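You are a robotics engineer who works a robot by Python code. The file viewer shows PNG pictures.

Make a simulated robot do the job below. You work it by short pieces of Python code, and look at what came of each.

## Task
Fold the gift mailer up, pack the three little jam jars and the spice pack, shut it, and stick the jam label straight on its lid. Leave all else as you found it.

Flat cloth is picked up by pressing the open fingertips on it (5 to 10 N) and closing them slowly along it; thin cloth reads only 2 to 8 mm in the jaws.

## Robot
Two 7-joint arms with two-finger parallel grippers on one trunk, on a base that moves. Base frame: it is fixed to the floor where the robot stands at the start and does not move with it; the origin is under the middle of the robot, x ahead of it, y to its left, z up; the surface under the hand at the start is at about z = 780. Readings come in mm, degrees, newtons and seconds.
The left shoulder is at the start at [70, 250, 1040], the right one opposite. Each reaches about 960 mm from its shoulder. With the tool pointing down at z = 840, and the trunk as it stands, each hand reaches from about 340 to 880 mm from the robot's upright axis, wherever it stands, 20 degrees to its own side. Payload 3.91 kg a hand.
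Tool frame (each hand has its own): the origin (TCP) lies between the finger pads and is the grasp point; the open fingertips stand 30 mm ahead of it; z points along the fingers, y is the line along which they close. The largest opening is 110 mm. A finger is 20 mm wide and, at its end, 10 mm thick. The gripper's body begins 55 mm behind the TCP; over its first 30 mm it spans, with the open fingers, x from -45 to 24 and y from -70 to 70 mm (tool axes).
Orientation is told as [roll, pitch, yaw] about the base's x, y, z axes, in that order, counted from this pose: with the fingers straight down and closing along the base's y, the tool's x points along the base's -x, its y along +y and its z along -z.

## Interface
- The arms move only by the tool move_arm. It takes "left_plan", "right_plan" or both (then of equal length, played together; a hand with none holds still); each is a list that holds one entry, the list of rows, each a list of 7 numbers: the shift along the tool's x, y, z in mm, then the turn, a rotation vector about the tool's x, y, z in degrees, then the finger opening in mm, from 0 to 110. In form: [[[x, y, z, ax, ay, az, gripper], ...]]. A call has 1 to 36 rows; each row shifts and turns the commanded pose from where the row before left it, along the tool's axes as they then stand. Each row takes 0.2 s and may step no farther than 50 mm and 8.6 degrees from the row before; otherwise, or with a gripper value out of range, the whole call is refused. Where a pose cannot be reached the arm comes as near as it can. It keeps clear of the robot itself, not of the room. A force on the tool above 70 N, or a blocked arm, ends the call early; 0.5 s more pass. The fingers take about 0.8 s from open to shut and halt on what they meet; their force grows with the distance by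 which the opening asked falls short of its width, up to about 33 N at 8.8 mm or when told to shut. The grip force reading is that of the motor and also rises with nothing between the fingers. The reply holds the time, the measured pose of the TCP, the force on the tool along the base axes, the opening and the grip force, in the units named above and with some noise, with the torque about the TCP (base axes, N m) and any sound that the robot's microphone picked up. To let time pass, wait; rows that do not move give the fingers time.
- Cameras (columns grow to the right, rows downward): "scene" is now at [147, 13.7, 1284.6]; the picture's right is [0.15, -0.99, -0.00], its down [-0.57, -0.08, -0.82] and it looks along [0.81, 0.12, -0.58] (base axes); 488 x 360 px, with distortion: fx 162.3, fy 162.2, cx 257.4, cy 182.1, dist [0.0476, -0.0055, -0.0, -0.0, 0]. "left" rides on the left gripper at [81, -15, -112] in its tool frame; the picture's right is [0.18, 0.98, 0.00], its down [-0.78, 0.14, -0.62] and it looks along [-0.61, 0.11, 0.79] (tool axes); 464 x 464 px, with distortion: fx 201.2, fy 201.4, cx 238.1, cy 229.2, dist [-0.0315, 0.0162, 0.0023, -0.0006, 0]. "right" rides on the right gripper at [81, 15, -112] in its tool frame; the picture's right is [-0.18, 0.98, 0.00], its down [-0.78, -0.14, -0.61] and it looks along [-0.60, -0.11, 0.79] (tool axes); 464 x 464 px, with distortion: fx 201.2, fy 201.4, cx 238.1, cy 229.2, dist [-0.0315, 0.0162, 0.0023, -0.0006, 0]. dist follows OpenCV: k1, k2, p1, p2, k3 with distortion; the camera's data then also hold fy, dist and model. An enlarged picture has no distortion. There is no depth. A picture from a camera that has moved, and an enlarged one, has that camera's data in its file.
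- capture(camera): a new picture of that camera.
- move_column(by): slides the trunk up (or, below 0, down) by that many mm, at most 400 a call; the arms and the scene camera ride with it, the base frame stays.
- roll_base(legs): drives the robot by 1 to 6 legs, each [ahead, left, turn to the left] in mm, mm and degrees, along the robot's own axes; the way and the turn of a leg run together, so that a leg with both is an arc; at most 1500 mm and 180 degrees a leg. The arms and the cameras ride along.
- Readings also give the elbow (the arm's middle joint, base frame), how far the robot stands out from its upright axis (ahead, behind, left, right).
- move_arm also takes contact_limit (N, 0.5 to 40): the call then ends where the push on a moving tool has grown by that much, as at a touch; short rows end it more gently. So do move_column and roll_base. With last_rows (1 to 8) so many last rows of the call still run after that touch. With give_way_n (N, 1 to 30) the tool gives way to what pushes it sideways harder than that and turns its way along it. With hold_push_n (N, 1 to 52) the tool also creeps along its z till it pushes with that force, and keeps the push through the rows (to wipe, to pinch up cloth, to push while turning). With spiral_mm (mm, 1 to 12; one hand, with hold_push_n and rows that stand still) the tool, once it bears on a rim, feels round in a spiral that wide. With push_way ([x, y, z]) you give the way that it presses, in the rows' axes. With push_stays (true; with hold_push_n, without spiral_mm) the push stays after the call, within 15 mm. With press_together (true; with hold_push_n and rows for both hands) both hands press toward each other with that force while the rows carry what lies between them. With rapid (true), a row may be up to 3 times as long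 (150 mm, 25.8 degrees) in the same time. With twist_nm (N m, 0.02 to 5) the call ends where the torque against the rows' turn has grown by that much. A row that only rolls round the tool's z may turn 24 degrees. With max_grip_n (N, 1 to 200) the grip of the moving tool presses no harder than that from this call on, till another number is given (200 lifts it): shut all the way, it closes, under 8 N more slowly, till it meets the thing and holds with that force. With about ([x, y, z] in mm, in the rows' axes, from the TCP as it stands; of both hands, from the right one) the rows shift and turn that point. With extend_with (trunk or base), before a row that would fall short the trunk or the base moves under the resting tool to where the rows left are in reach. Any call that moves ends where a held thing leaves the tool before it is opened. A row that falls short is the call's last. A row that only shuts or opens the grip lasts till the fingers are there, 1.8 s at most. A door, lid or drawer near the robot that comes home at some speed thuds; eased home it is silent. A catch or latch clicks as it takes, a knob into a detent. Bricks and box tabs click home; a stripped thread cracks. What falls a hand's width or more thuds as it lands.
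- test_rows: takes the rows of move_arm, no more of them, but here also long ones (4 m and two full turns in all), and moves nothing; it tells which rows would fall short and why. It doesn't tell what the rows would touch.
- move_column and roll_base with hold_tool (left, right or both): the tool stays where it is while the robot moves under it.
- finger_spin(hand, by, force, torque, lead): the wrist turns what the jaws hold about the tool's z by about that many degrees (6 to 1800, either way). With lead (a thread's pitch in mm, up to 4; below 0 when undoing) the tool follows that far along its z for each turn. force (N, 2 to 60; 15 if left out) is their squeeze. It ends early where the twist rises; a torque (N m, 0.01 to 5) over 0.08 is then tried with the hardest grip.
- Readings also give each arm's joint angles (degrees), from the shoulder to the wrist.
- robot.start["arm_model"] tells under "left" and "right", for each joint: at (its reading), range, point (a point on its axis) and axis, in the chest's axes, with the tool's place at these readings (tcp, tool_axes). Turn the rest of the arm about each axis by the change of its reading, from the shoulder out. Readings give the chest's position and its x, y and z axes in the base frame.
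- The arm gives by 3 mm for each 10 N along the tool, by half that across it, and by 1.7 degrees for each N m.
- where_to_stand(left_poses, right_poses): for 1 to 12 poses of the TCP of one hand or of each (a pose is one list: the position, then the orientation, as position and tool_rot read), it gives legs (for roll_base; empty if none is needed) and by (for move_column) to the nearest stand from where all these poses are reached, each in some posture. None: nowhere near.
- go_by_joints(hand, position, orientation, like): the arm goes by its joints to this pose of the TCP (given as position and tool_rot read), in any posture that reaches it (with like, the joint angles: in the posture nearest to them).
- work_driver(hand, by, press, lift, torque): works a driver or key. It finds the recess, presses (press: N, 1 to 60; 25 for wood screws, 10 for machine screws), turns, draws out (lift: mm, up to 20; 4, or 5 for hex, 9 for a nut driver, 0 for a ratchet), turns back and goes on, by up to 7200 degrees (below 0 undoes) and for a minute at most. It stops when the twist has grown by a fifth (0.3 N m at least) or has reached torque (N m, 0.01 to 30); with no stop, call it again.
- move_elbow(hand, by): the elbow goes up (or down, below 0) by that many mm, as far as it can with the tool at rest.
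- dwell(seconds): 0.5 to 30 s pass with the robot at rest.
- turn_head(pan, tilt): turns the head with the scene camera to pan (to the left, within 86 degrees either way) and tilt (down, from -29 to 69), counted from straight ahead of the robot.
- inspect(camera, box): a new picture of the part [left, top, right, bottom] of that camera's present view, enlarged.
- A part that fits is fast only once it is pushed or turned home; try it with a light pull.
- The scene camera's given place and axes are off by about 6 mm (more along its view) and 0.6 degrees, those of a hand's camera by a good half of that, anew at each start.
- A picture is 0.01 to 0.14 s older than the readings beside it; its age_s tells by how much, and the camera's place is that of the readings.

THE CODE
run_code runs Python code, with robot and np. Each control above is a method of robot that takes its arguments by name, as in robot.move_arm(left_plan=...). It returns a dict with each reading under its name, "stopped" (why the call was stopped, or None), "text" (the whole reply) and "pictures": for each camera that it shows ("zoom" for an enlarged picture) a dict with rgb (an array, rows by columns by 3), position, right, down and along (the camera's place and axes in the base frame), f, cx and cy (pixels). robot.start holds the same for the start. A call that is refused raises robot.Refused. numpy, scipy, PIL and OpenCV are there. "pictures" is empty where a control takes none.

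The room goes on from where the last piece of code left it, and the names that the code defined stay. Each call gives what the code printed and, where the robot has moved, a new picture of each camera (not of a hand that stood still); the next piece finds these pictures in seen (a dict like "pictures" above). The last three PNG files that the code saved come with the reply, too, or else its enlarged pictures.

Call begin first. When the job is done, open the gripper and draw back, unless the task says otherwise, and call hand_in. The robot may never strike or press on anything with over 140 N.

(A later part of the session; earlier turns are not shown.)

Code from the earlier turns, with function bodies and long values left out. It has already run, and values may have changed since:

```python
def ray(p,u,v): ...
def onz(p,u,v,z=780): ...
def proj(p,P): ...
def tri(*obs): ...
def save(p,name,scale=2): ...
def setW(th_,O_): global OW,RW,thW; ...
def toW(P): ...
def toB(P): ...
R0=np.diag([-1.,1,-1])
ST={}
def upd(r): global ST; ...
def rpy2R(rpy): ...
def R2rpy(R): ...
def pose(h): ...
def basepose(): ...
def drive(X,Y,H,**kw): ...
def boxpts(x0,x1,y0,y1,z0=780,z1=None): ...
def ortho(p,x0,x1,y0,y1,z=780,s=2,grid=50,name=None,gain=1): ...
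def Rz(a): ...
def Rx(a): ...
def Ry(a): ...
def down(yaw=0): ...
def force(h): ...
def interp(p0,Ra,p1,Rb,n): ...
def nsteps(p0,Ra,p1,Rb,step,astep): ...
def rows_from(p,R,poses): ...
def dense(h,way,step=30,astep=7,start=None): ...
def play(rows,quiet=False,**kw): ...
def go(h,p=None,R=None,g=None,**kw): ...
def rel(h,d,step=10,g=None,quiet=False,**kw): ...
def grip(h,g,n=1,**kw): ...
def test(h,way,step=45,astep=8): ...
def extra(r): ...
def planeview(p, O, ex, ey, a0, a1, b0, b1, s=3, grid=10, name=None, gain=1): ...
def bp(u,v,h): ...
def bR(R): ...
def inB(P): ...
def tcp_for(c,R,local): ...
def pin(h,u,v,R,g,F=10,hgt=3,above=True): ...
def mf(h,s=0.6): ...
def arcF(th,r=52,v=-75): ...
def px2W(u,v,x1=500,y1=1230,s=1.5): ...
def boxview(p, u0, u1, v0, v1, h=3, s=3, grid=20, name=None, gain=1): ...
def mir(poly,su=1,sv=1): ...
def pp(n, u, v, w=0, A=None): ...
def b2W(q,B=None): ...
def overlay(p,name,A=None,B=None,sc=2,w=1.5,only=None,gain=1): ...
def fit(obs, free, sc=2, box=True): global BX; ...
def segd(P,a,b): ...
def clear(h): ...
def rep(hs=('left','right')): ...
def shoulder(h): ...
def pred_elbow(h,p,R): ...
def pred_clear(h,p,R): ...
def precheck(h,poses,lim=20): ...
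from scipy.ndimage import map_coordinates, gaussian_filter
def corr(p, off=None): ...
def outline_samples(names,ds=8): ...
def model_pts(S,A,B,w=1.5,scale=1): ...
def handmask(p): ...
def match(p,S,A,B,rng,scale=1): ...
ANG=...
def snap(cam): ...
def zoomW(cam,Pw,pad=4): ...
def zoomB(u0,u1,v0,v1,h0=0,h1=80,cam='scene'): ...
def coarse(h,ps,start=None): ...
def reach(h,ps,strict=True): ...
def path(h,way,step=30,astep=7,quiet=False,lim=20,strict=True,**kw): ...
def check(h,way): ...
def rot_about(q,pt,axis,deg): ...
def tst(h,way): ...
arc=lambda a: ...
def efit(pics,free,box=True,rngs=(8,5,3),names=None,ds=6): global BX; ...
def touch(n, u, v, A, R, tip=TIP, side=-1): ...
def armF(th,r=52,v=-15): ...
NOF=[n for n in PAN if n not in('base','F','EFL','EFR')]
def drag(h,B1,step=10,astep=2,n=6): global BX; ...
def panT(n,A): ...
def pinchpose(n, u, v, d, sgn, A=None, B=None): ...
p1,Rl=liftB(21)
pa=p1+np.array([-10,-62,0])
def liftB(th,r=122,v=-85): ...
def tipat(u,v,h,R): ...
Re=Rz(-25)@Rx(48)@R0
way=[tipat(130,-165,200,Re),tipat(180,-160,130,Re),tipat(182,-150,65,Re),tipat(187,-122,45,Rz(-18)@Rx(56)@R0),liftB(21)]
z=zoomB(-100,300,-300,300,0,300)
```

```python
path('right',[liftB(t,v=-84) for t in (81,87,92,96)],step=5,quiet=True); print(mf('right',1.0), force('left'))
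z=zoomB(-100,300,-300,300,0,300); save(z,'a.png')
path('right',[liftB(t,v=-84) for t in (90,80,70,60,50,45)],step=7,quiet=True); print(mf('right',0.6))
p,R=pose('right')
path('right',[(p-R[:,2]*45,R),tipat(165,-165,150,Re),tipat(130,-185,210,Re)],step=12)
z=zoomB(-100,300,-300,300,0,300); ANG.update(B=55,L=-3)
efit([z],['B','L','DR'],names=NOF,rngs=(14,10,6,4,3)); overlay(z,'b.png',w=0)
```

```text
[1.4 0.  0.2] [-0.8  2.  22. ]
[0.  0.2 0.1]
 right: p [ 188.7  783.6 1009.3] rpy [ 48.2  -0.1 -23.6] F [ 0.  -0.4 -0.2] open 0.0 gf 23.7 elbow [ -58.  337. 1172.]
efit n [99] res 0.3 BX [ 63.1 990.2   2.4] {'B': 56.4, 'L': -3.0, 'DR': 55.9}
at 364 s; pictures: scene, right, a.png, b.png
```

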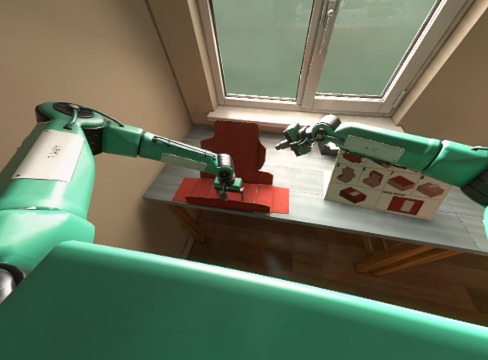

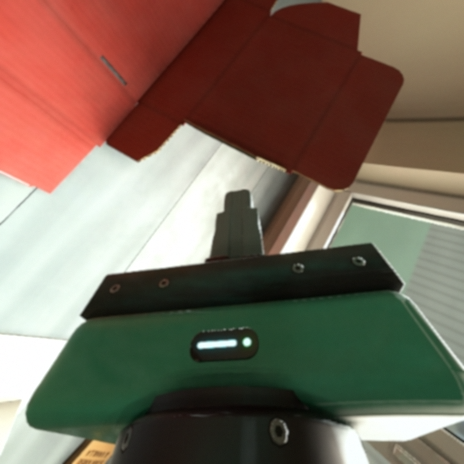

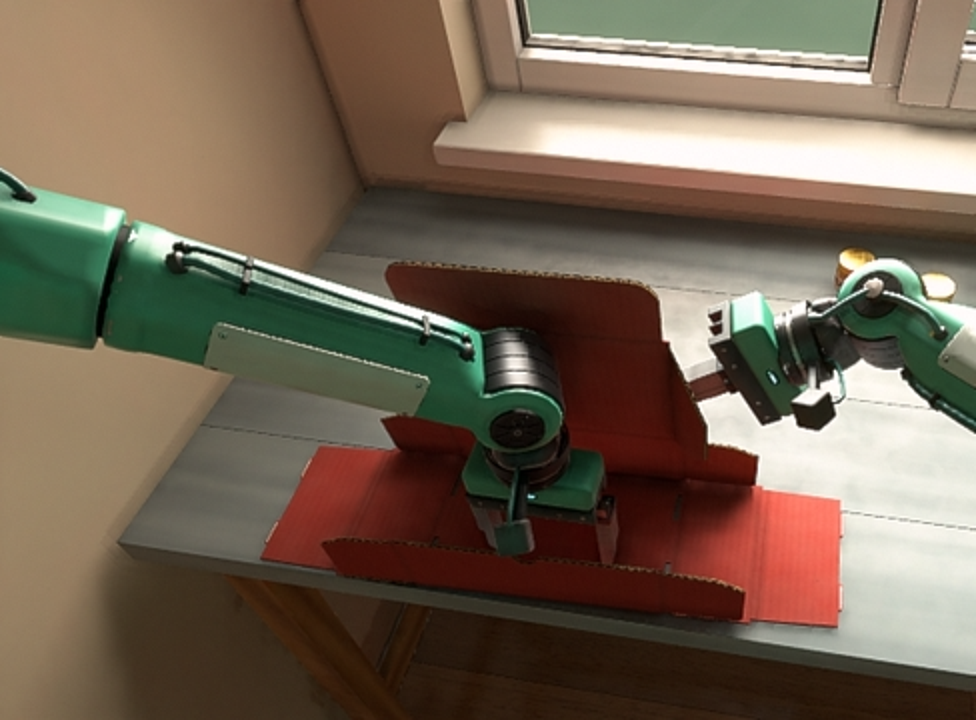

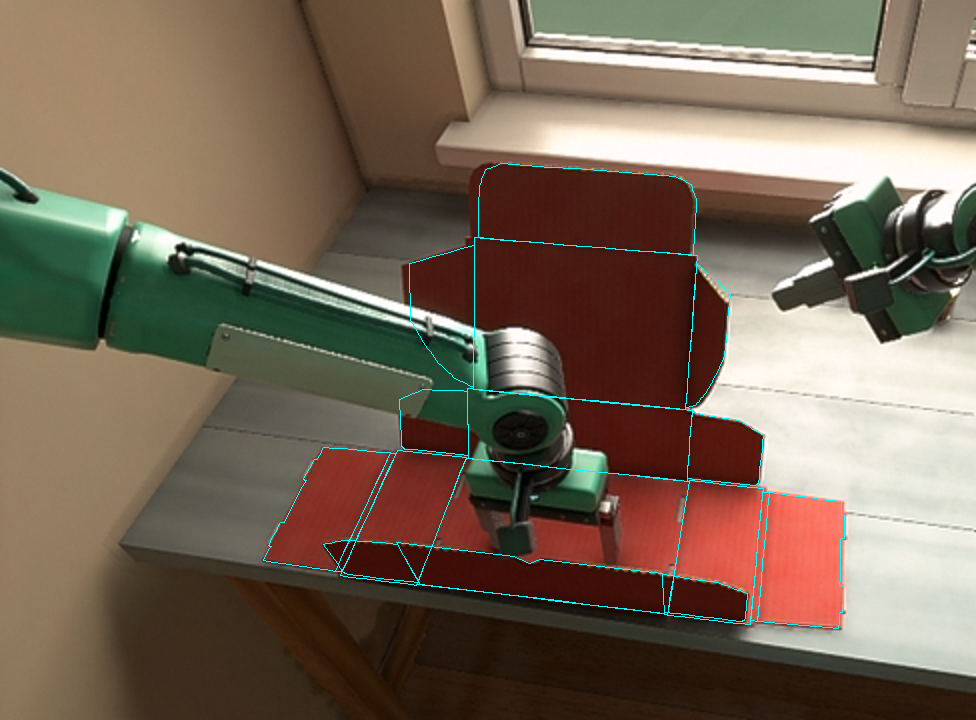

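```python
import inspect as _insp
def match(p,S,A,B,rng,scale=1):
    q=corr(p); P,Pt,Pn=model_pts(S,A,B,scale=scale); uv=proj(q,P); t=proj(q,Pt)-uv; t/=np.linalg.norm(t,axis=1)[:,None]+1e-9
    n=np.stack([t[:,1],-t[:,0]],1); n*=np.sign(((proj(q,Pn)-uv)*n).sum(1))[:,None]
    im=p['rgb'].astype(float); red=gaussian_filter(im[...,0]-2*im[...,1]+im[...,2]*1.0,0.6); m=handmask(p); H,Wd=red.shape
    ss=np.arange(-rng,rng+.01,0.25); out=[]
    for i in range(len(S)):
        X=uv[i]+ss[:,None]*n[i]
        if X.min()<1 or X[:,0].max()>Wd-2 or X[:,1].max()>H-2: continue
        if m[X[:,1].astype(int),X[:,0].astype(int)].any(): continue
        pr=map_coordinates(red,[X[:,1],X[:,0]],order=1); hi,lo=pr[:3].mean(),pr[-3:].mean()
        if hi<25 or lo>0.35*hi or lo<-35: continue
        k=np.where(pr<(hi+lo)/2)[0][0]
        if k==0: continue
        s=ss[k-1]+0.25*(pr[k-1]-(hi+lo)/2)/(pr[k-1]-pr[k]); out.append((i,uv[i]+s*n[i],n[i]))
    return out
pr_=snap('right')
efit([z],['B','L','DR','T','DL'],names=NOF,rngs=(8,6,4,3)); overlay(z,'b.png',w=0); overlay(pr_,'a.png',w=0)
ip=np.radians(48); dE=(-np.sin(ip),np.cos(ip))
def earB(th,r=54,v=-176): return pinchpose('EBR',76.5+r,v,dE,sgn,dict(ANG,B=th))
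for sgn in (1,-1):
    P,R=earB(ANG['B']); print(sgn,R2rpy(R),'x',R[:,0].round(2))
    check('right',[(P-R[:,2]*90,R),(P,R)]+[earB(t) for t in range(60,140,7)])
```

```text
efit n [167] res 0.27 BX [ 63.2 990.3   2.4] {'B': 58.3, 'L': 2.5, 'DR': 56.6, 'T': -0.1, 'DL': -1.4}
1 [ 39.7 -34.7  67.1] x [-0.3 -0.8 -0.6]
  test: right hand would fall short: row 8, 9, 10, 11, 12, 13, 14, 15, 16, 17 (row 8: joint 7 at its end (1 is at the shoulder); short by 8.0 mm and 6.0 degrees; another posture of the arm reaches the last pose; with extend_with the robot looks for a place from which the rows are in reach)
right card -3 wall 665 reach 742 
-1 [ -39.7   34.7 -112.9] x [0.3 0.8 0.6]
right card 2 wall 665 reach 742 ok
at 364 s; pictures: scene, b.png, a.png
```

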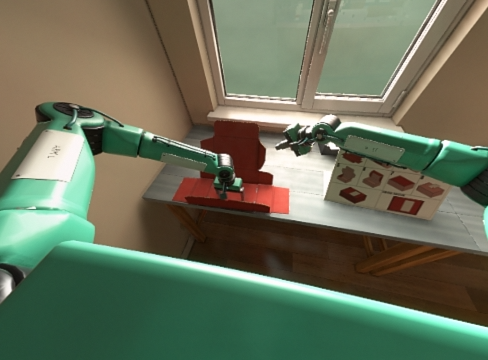

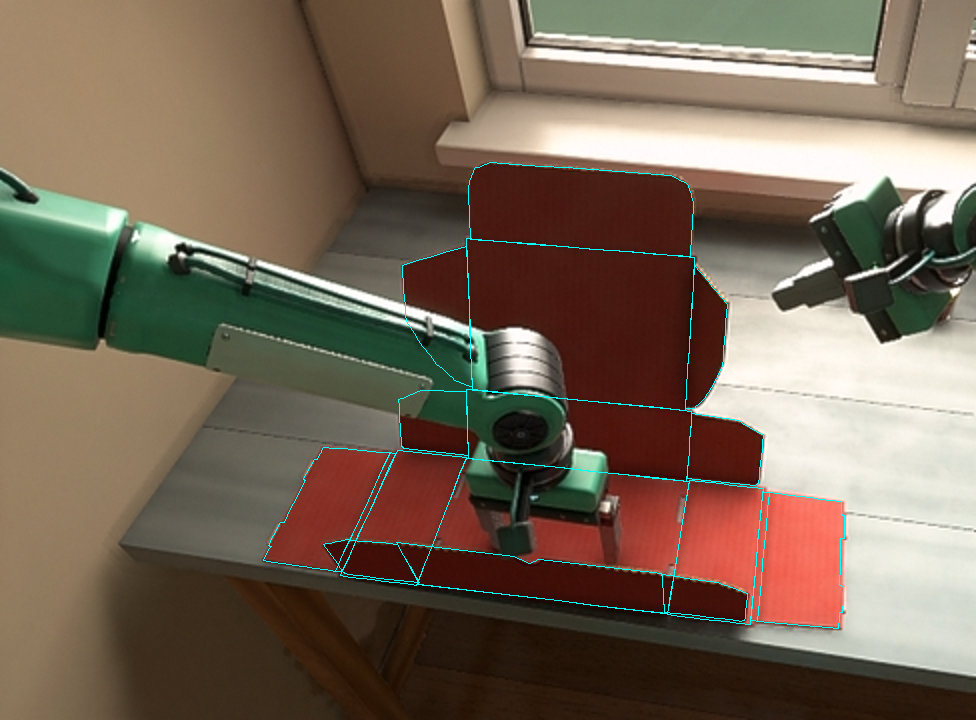

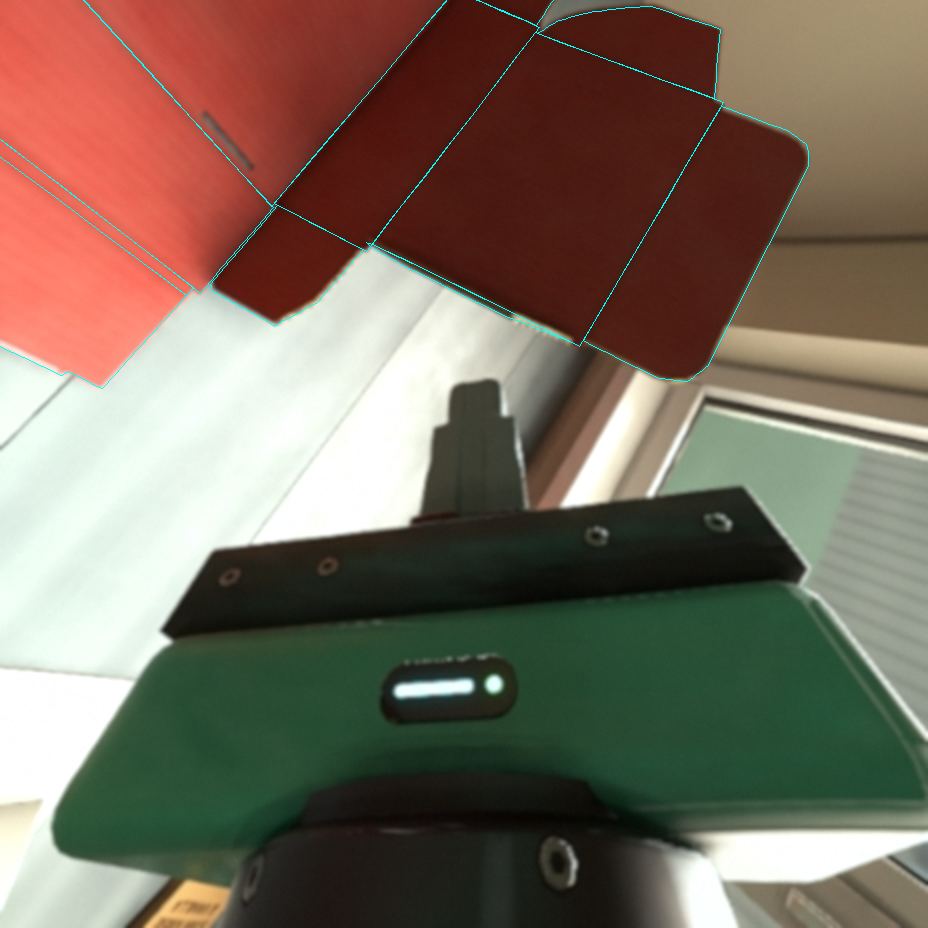

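```python
sgn=-1
P,R=earB(ANG['B']); Pa=earB(ANG['B'],r=112,v=-185)[0]
mid=(np.array([150,770,1050.]),bR(Rz(-65)@Rx(15)@R0))
check('right',[mid,(Pa+[-40,-10,50],R)])
check('right',[mid,(Pa+[-40,-10,50],R),(Pa,R),(P,R)])
check('right',[mid,(Pa+[-40,-10,50],R),(Pa,R),(P,R)]+[earB(t) for t in range(60,140,7)])
print(ST['right_joint angles'])
for t in (58,90,137): print(t,earB(t)[0],pred_clear('right',*earB(t)),pred_elbow('right',*earB(t))[1:3])
```

```text
right card 47 wall 613 reach 694 ok
right card 41 wall 613 reach 748 ok
right card 41 wall 613 reach 748 ok
[80.9, 30.3, -90.8, 92.6, -94.0, 36.9, -95.8]
58 [175.6 818.8 827.3] (46, 665, 740) (array([ -37.6,  505.9, 1071.7]), array([255.6, 694.9, 947. ]))
90 [147.  817.6 835.5] (75, 669, 635) (array([ -57.6,  400.4, 1071.4]), array([152.3, 690.6, 976.7]))
137 [107.5 816.  818.3] (135, 675, 546) (array([-116.7,  349.8, 1010.3]), array([  9.7, 684.7, 914.6]))
at 364 s; pictures: scene
```

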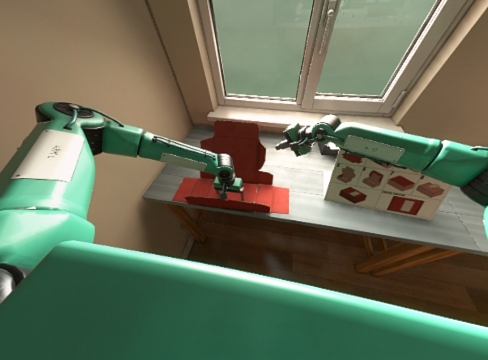

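```python
path('right',[(mid[0],mid[1],34),(Pa+[-40,-10,50],R)],step=20,astep=6)
path('right',[(Pa,R)],step=12)
overlay(snap('right'),'a.png',w=0)
go('right',P,R,step=8,contact_limit=4)
overlay(snap('right'),'b.png',w=0)
```

```text
right: p [166.4 801.5 927.9] rpy [ -39.9   34.6 -112.9] F [ 0.7  0.4 -0.1] open 33.8 gf 0.0 elbow [ -38.  438. 1104.]
  !!! clearance card/wall right (47, 682)
 right: p [206.9 811.7 878. ] rpy [ -39.8   34.6 -112.8] F [ 0.4 -0.1  0.5] open 33.8 gf 0.1 elbow [ -30.  516. 1091.]
  !!! clearance card/wall right (44, 672)
 right: p [174.9 818.4 827.6] rpy [ -39.7   34.6 -113.5] F [ 0.5 -0.2 -0.3] open 33.8 gf 0.1 elbow [ -48.  502. 1059.]
  !!! clearance card/wall right (45, 666)
at 373 s; pictures: scene, right, a.png, b.png
```

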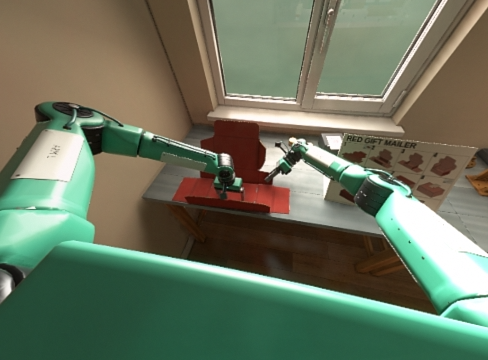

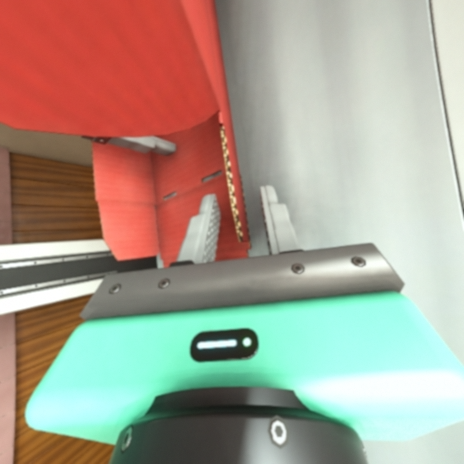

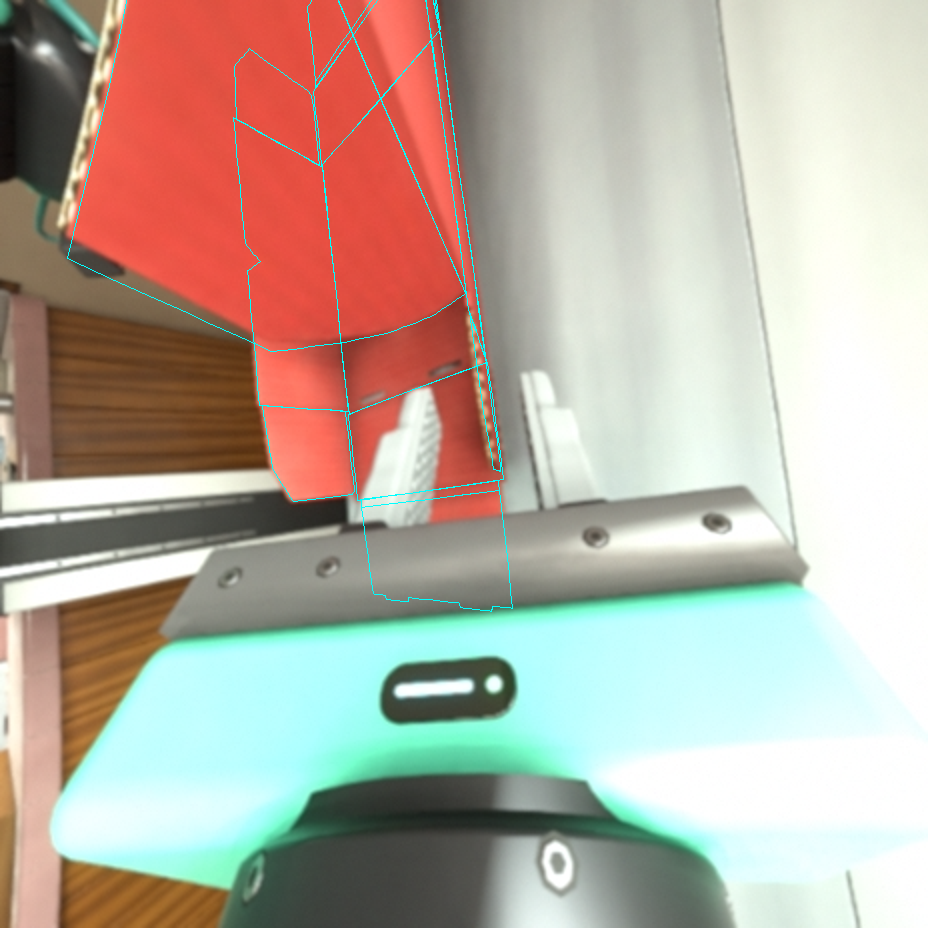

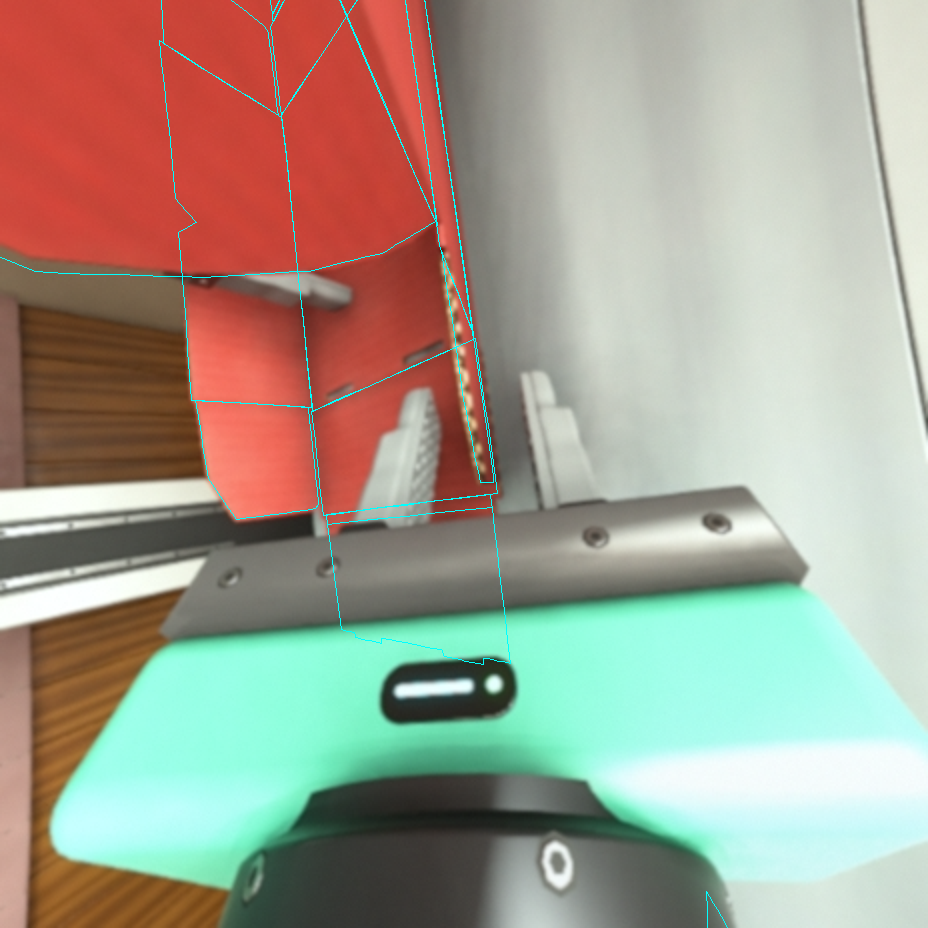

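```python
grip('right',0); grip('right',0,n=2)
rel('left',[0,0,30],step=10,quiet=True)
path('left',[([35,985,1000],down(0)),([45,985,1150],down(0)),([120,990,1150],down(0))])
def mm(h):
    M=[];F=[]
    for i in range(3):
        r=upd(robot.dwell(seconds=0.5)); M.append(np.array(r[h+'_moment'])@RW); F.append(np.array(r[h+'_mean force'])@RW)
    return np.mean(F,0), (np.mean(M,0)*1000).round(0)
path('right',[earB(t) for t in range(63,106,6)],step=6,astep=3); print(mm('right'))
z=zoomB(-160,200,-300,300,0,300); overlay(z,'a.png',w=0,A=dict(ANG,B=105))
```

```text
right: p [174.6 818.2 827.1] rpy [ -39.6   34.6 -113.4] F [ 0.5 -0.4 -0.6] open 2.5 gf 33.0 elbow [ -48.  502. 1058.]
  !!! clearance card/wall right (45, 666)
 right: p [174.6 818.2 827.1] rpy [ -39.6   34.6 -113.4] F [0.4 0.2 0. ] open 2.1 gf 33.1 elbow [ -44.  500. 1060.]
  !!! clearance card/wall right (45, 666)
 left: p [ 117.2  992.8 1146.4] rpy [ 0.2  0.1 -0. ] F [-0.7 -0.4 -0.1] open 100.0 gf 0.2 elbow [-127. 1271. 1357.]
 right: p [134.4 816.5 832.3] rpy [ 20.   40.3 -73.8] F [0.  0.6 0.8] open 2.1 gf 32.7 elbow [ -71.  372. 1076.]
(array([-0.6,  0.4,  0.5]), array([281., 203., 117.]))
at 385 s; pictures: scene, right, left, a.png
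```

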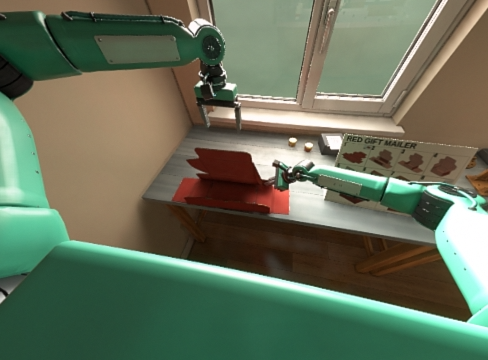

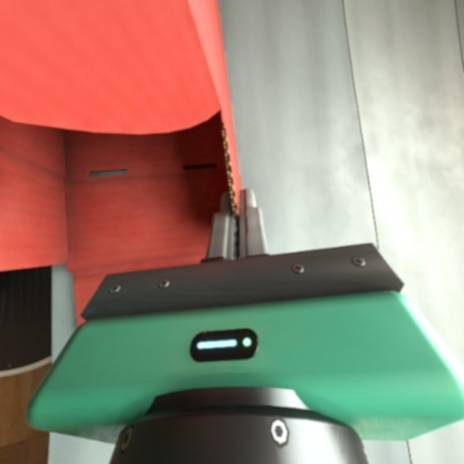

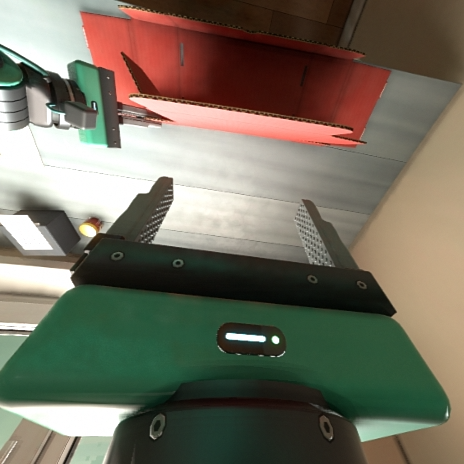

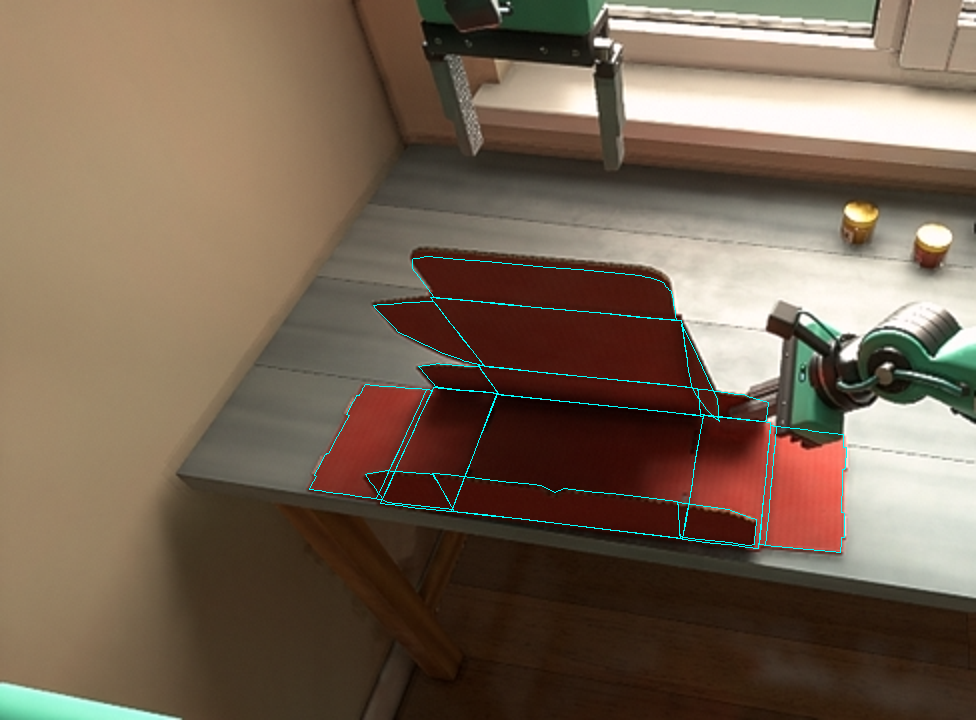

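```python
path('right',[earB(t) for t in (111,117,123,129,135)],step=6,astep=3); print(mm('right'))
z=zoomB(-160,200,-300,300,0,300); overlay(z,'a.png',w=0,A=dict(ANG,B=135))
path('right',[earB(t) for t in (129,120,110,100)],step=6,astep=3,quiet=True); print(mm('right'))
path('right',[earB(t) for t in (93,)],step=6,astep=3,quiet=True); print(mm('right'))
grip('right',34); grip('right',34,n=3,quiet=True)
ANG['B']=93
z=zoomB(-120,160,-300,300,0,300); pl=snap('left'); pr_=snap('right')
efit([z,pl],['B','L','DR'],names=NOF,rngs=(8,6,4,3)); overlay(z,'b.png',w=0); overlay(pr_,'c.png',w=0)
```

```text
right: p [109.  816.3 821.9] rpy [ 53.   28.  -56.1] F [0.1 0.3 1.6] open 2.1 gf 33.0 elbow [-132.  348.  990.]
(array([0.7, 0.2, 1.1]), array([ 70., 150., -60.]))
(array([ 0.1, -0.1, -0.6]), array([-25.,  10.,  20.]))
(array([-0.1, -0. , -0.7]), array([-79.,  10.,  17.]))
 right: p [144.5 818.5 835.5] rpy [  4.3  42.1 -84.9] F [ 0.1 -0.3 -0.7] open 34.1 gf 0.1 elbow [ -56.  393. 1081.]
efit n [199, 137] res 0.47 BX [ 61.1 989.2   3.8] {'B': 94.0, 'L': -0.4, 'DR': 56.0}
at 397 s; pictures: scene, right, a.png, b.png, c.png
```

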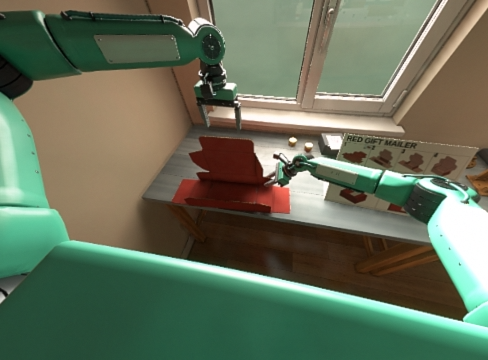

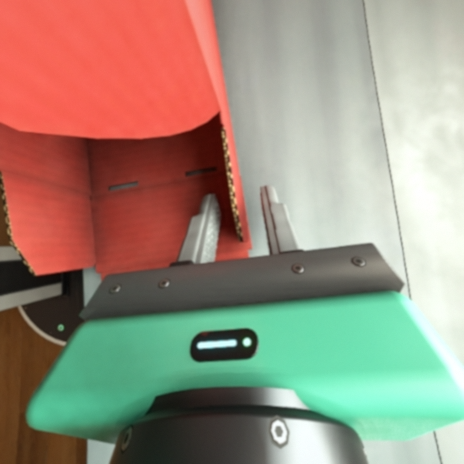

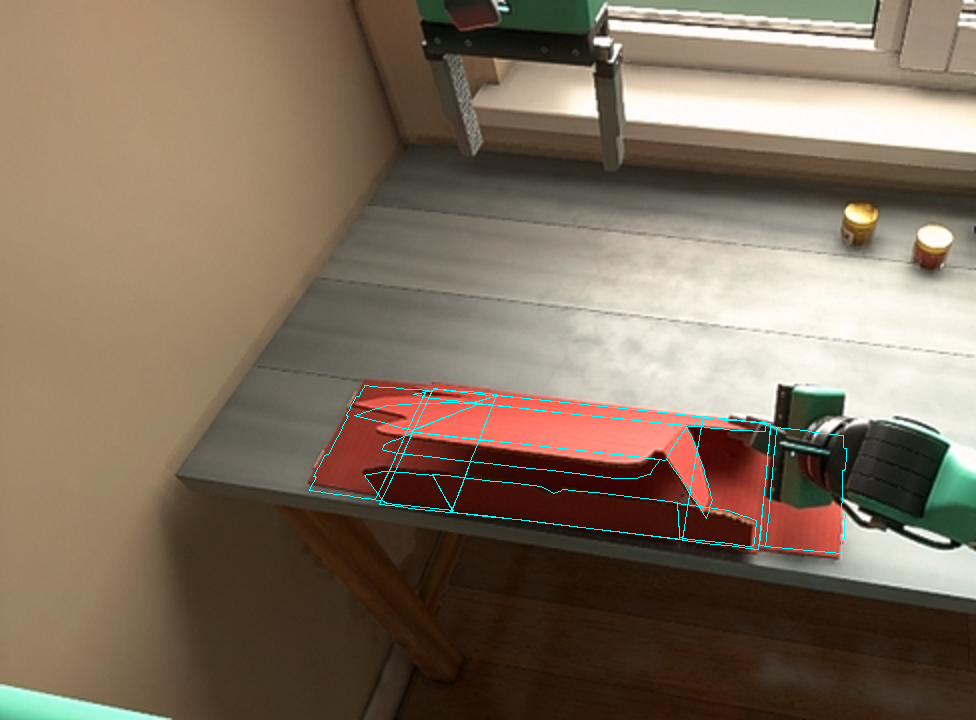

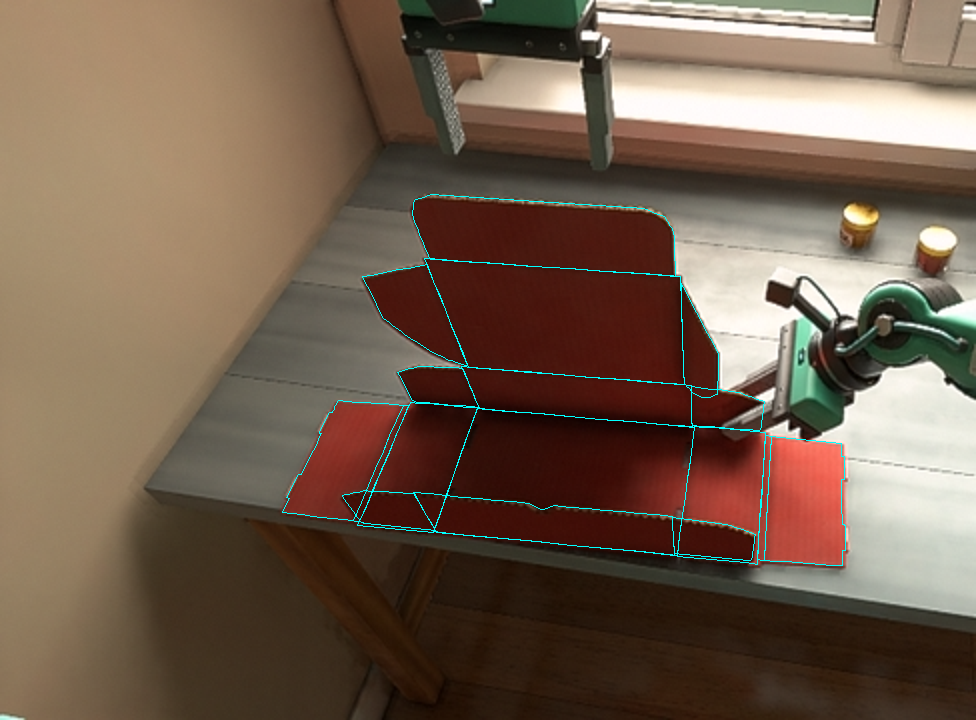

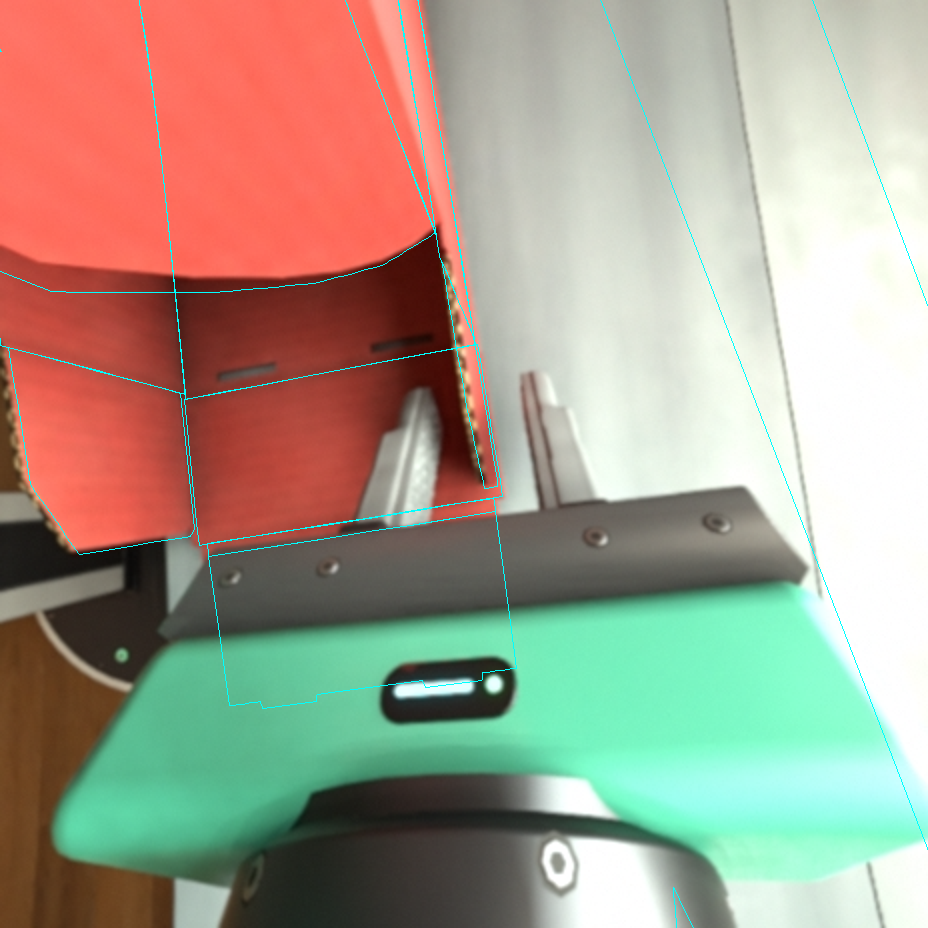

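```python
p,R=pose('right')
path('right',[(p-R[:,2]*50,R),(p-R[:,2]*50+[-50,-10,60],R)],step=12)
path('left',[(bp(-15,35,370),bR(R0),90),(bp(-15,35,150),bR(R0))],quiet=True)
pin('left',-15,35,R0,90,F=22,above=False)
z=zoomB(-120,160,-300,300,0,300); efit([z],['B','L','DR'],names=NOF,rngs=(6,4,3)); overlay(z,'b.png',w=0)
def flapR(**a): return pinchpose('DR',260,-160,(-0.8,0.6),-1,dict(ANG,**a))
P,R=flapR(); print(P,R2rpy(R),R[:,0])
way=[(P-R[:,2]*70,R,34),(P,R)]
check('right',way+[flapR(L=l) for l in (-15,-30,-50,-20)]+[flapR(L=-20,DR=d) for d in (30,0,-30)])
```

```text
right: p [ 95.6 775.2 933. ] rpy [  4.4  42.1 -84.9] F [ 0.1 -0.6 -0.6] open 34.1 gf 0.1 elbow [ -71.  318. 1147.]
Traceback (most recent call last):
  File "code57", line 4, in <module>
    path('left',[(bp(-15,35,370),bR(R0),90),(bp(-15,35,150),bR(R0))],quiet=True)
    ~~~~^^^^^^^^^^^^^^^^^^^^^^^^^^^^^^^^^^^^^^^^^^^^^^^^^^^^^^^^^^^^^^^^^^^^^^^^
  File "code28", line 14, in path
    p,R=pose(h); ps=dense(h,way,step,astep); precheck(h,ps,lim); reach(h,ps,strict)
                                             ~~~~~~~~^^^^^^^^^^
  File "code25", line 17, in precheck
    if c[:,:2].min()<lim or c[:,2].max()>765: raise RuntimeError(f'{h} precheck: card {c[:,0].min()} wall {c[:,1].min()} reach {c[:,2].max()}')
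                                              ^^^^^^^^^^^^^^^^^^^^^^^^^^^^^^^^^^^^^^^^^^^^^^^^^^^^^^^^^^^^^^^^^^^^^^^^^^^^^^^^^^^^^^^^^^^^^^^^^
RuntimeError: left precheck: card 441 wall 8 reach 512
at 400 s; pictures: scene, right
```

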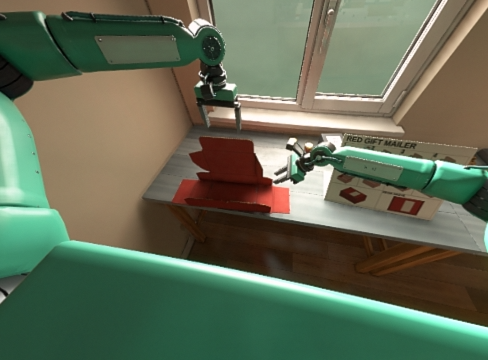

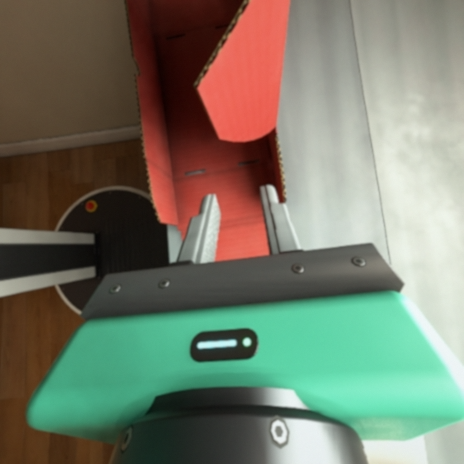

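```python
drive(-476,730,0); rep()
path('left',[(bp(-20,10,370),bR(R0),90),(bp(-20,10,150),bR(R0))],quiet=True)
pin('left',-20,10,R0,90,F=22,above=False)
z=zoomB(-120,160,-300,300,0,300); efit([z],['B','L','DR'],names=NOF,rngs=(6,4,3)); overlay(z,'b.png',w=0)
def flapR(**a): return pinchpose('DR',260,-160,(-0.8,0.6),-1,dict(ANG,**a))
P,R=flapR(); print(P,R2rpy(R),R[:,0])
way=[(P-R[:,2]*70,R,34),(P,R)]
check('right',way+[flapR(L=l) for l in (-15,-30,-50,-20)]+[flapR(L=-20,DR=d) for d in (30,0,-30)])
```

```text
drive None [-478.4  729.7   -0.1] [652.0, 290.0, 583.0, 524.0]
 left: p [ 118.   947.5 1145.6] rpy [ 0.3  0.  -0.1] F [-0.2  0.3  0.2] open 100.0 gf 0.0 elbow [-125. 1232. 1360.]
 right: p [ 95.9 730.2 931.5] rpy [  4.3  42.2 -85. ] F [-0.8 -0.7 -1. ] open 34.1 gf 0.0 elbow [ -73.  277. 1144.]
  >> stopped in row 4 (left hand): the force on the tool changed by as much as was asked; the commanded pose now lies on the row's line, as far along as the tool got
  STOP: stopped in row 4 (left hand): the force on the tool changed by as much as was asked; the commanded pose now lies on the row's line, as far along as the tool got
 left: p [ 40.9 998.2 812.3] rpy [-0.  -0.2  3.7] F [-0.8  3.9 22.4] open 90.1 gf 0.0 elbow [-124. 1262. 1210.]
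efit n [169] res 0.26 BX [ 59.6 989.1   3.8] {'B': 93.5, 'L': 0.4, 'DR': 56.4}
[ 91.3 853.5 961.8] [   2.8   40.  -140.8] [0.6 0.5 0.6]
right card 96 wall 560 reach 775 ok
at 409 s; pictures: scene, right, left, b.png
```

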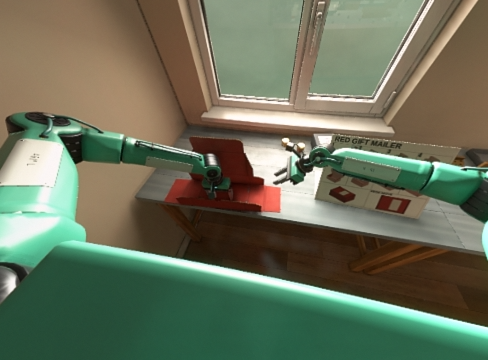

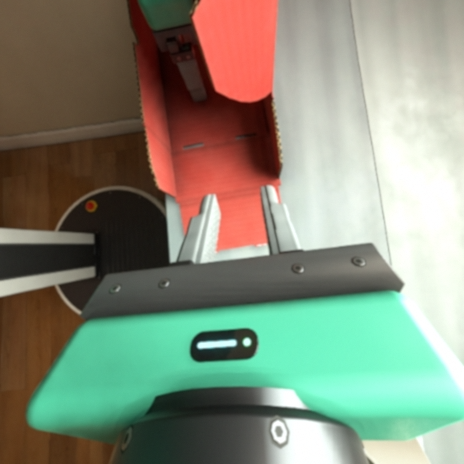

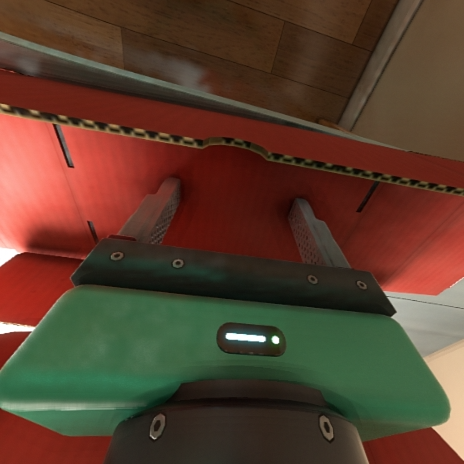

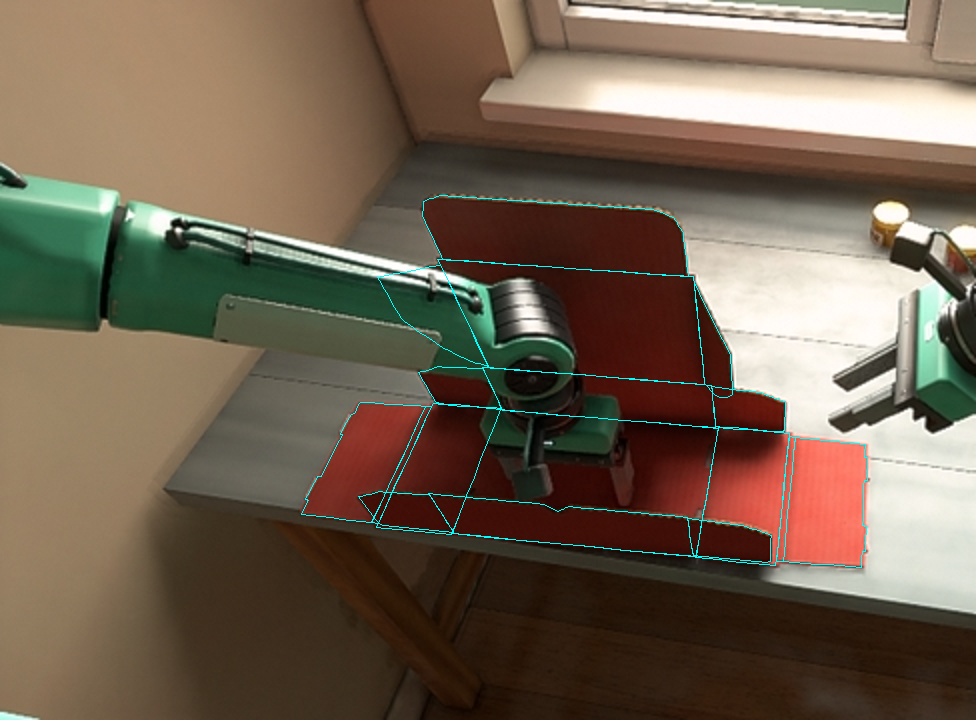

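```python
def precheck(h,poses,lim=20):
    c=np.array([pred_clear(h,q,Q) for q,Q,_ in poses])
    if c[:,:2].min()<lim or c[:,2].max()>785: raise RuntimeError(f'{h} precheck: card {c[:,0].min()} wall {c[:,1].min()} reach {c[:,2].max()}')
p0,R0_=pose('right')
path('right',[([80,760,1030],R0_),(P-R[:,2]*70,R,34)],step=20)
go('right',P,R,step=8,contact_limit=3)
overlay(snap('right'),'a.png',w=0)
grip('right',0); grip('right',0,n=2,quiet=True)
for ls in ([-8,-16,-24],[-32,-40],[-48]):
    path('right',[flapR(L=l) for l in ls],step=8,astep=3,quiet=True); print(ls[-1],mm('right'))
z=zoomB(-120,260,-300,300,0,300); overlay(z,'b.png',w=0,A=dict(ANG,L=-48))
```

```text
right: p [  55.4  829.4 1015.4] rpy [   3.1   40.1 -140.7] F [-0.2 -0.9 -0.5] open 34.1 gf 0.1 elbow [ -22.  392. 1190.]
 right: p [ 90.9 852.9 961.8] rpy [   2.5   40.1 -141. ] F [ 0.1 -0.5 -0.4] open 34.1 gf 0.0 elbow [ -20.  415. 1153.]
 right: p [ 91.4 852.2 962.2] rpy [   2.8   40.  -141.2] F [ 0.7 -2.   0.7] open 2.3 gf 33.5 elbow [ -20.  415. 1153.]
-24 (array([ 4.1, -6.9,  1.9]), array([-148., -694., -337.]))
-40 (array([ 3.9, -9. , 10.2]), array([-251., -357., -200.]))
-48 (array([  2.9, -11.2,  16.2]), array([-369.,  213.,   77.]))
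at 427 s; pictures: scene, right, a.png, b.png
```

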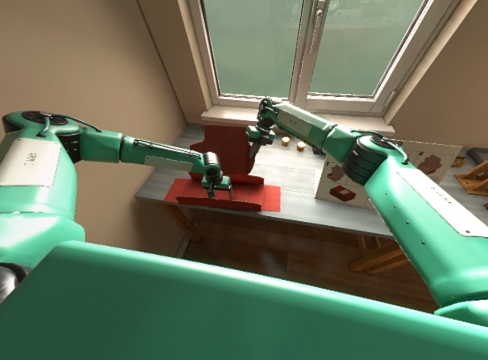

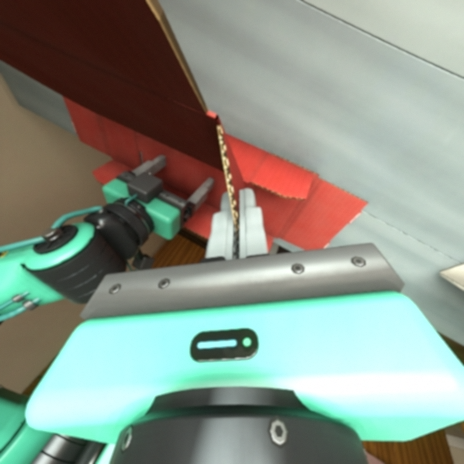

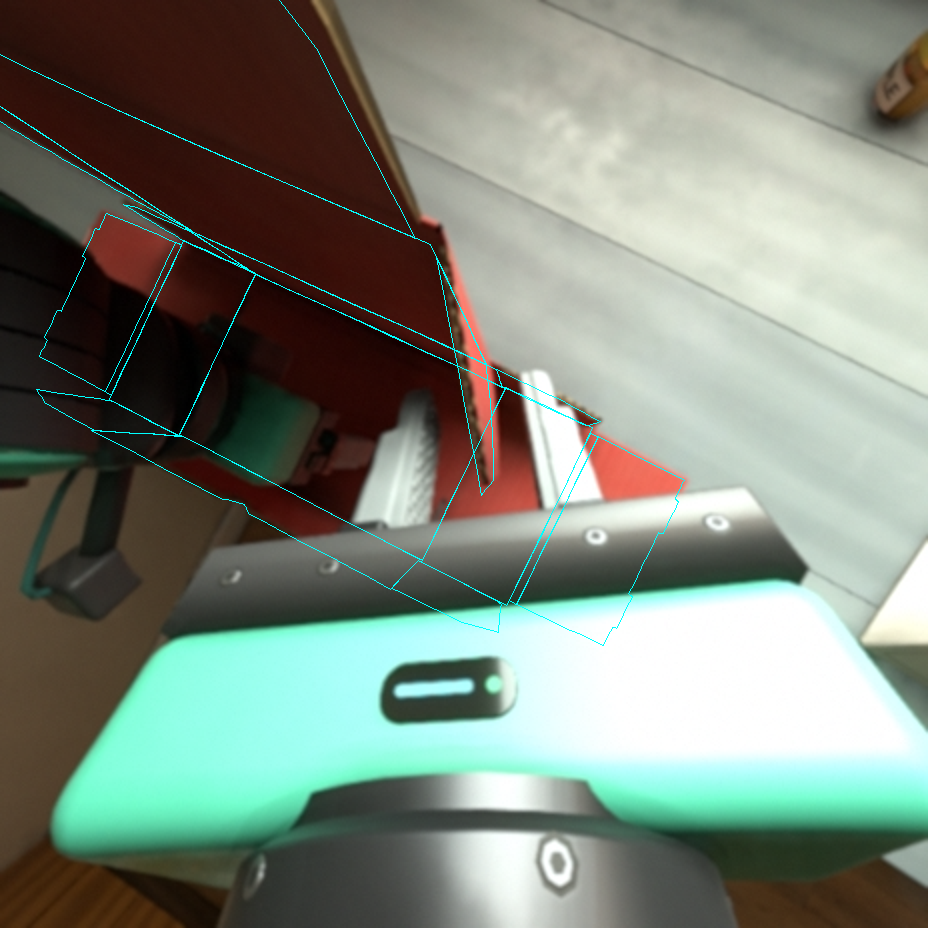

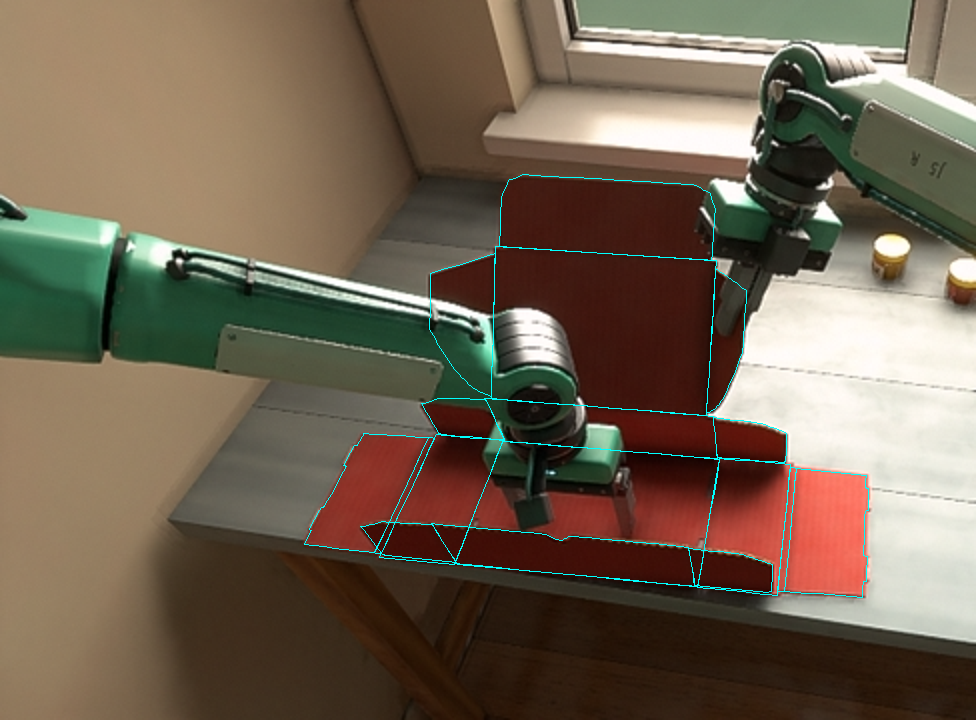

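```python
LAST={}
def path(h,way,step=30,astep=7,quiet=False,lim=20,strict=True,cont=False,**kw):
    p,R=LAST[h] if cont else pose(h)
    ps=dense(h,way,step,astep,start=(p,R)); precheck(h,ps,lim); reach(h,ps,strict)
    LAST[h]=ps[-1][:2]
    return play({h:rows_from(p,R,ps)},quiet=quiet,**kw)
def relieve(h,n=2,k=0.22):
    for i in range(n):
        r=upd(robot.dwell(seconds=0.5)); F=np.array(r[h+'_mean force'])@RW
        if np.linalg.norm(F)<1.5: break
        rel(h,F*k,step=2,quiet=True)
    print(' relieved',mm(h))
relieve('right',3)
LAST['right']=flapR(L=-48)
path('right',[flapR(L=l) for l in (-40,-30,-22,-18)],step=8,astep=3,cont=True,quiet=True); print(mm('right')); relieve('right')
for ds in ([45,30,15],[0,-12,-24]):
    path('right',[flapR(L=-18,DR=d) for d in ds],step=8,astep=4,cont=True,quiet=True); print(ds[-1],mm('right'))
z=zoomB(-120,260,-300,300,0,300); overlay(z,'b.png',w=0,A=dict(ANG,L=-18,DR=-24))
```

```text
relieved (array([ 2.2, -2.6,  0.4]), array([-168., -301.,  -47.]))
(array([-0.5,  0.1,  0.9]), array([-320.,   94.,  123.]))
 relieved (array([-0.9,  0.2,  1.1]), array([-324.,   88.,  110.]))
15 (array([-0.4, -3.1, -0.6]), array([-479.,   65.,   33.]))
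-24 (array([ 0. , -2.7, -2.1]), array([-310.,  -78.,   47.]))
at 446 s; pictures: scene, right, b.png
```

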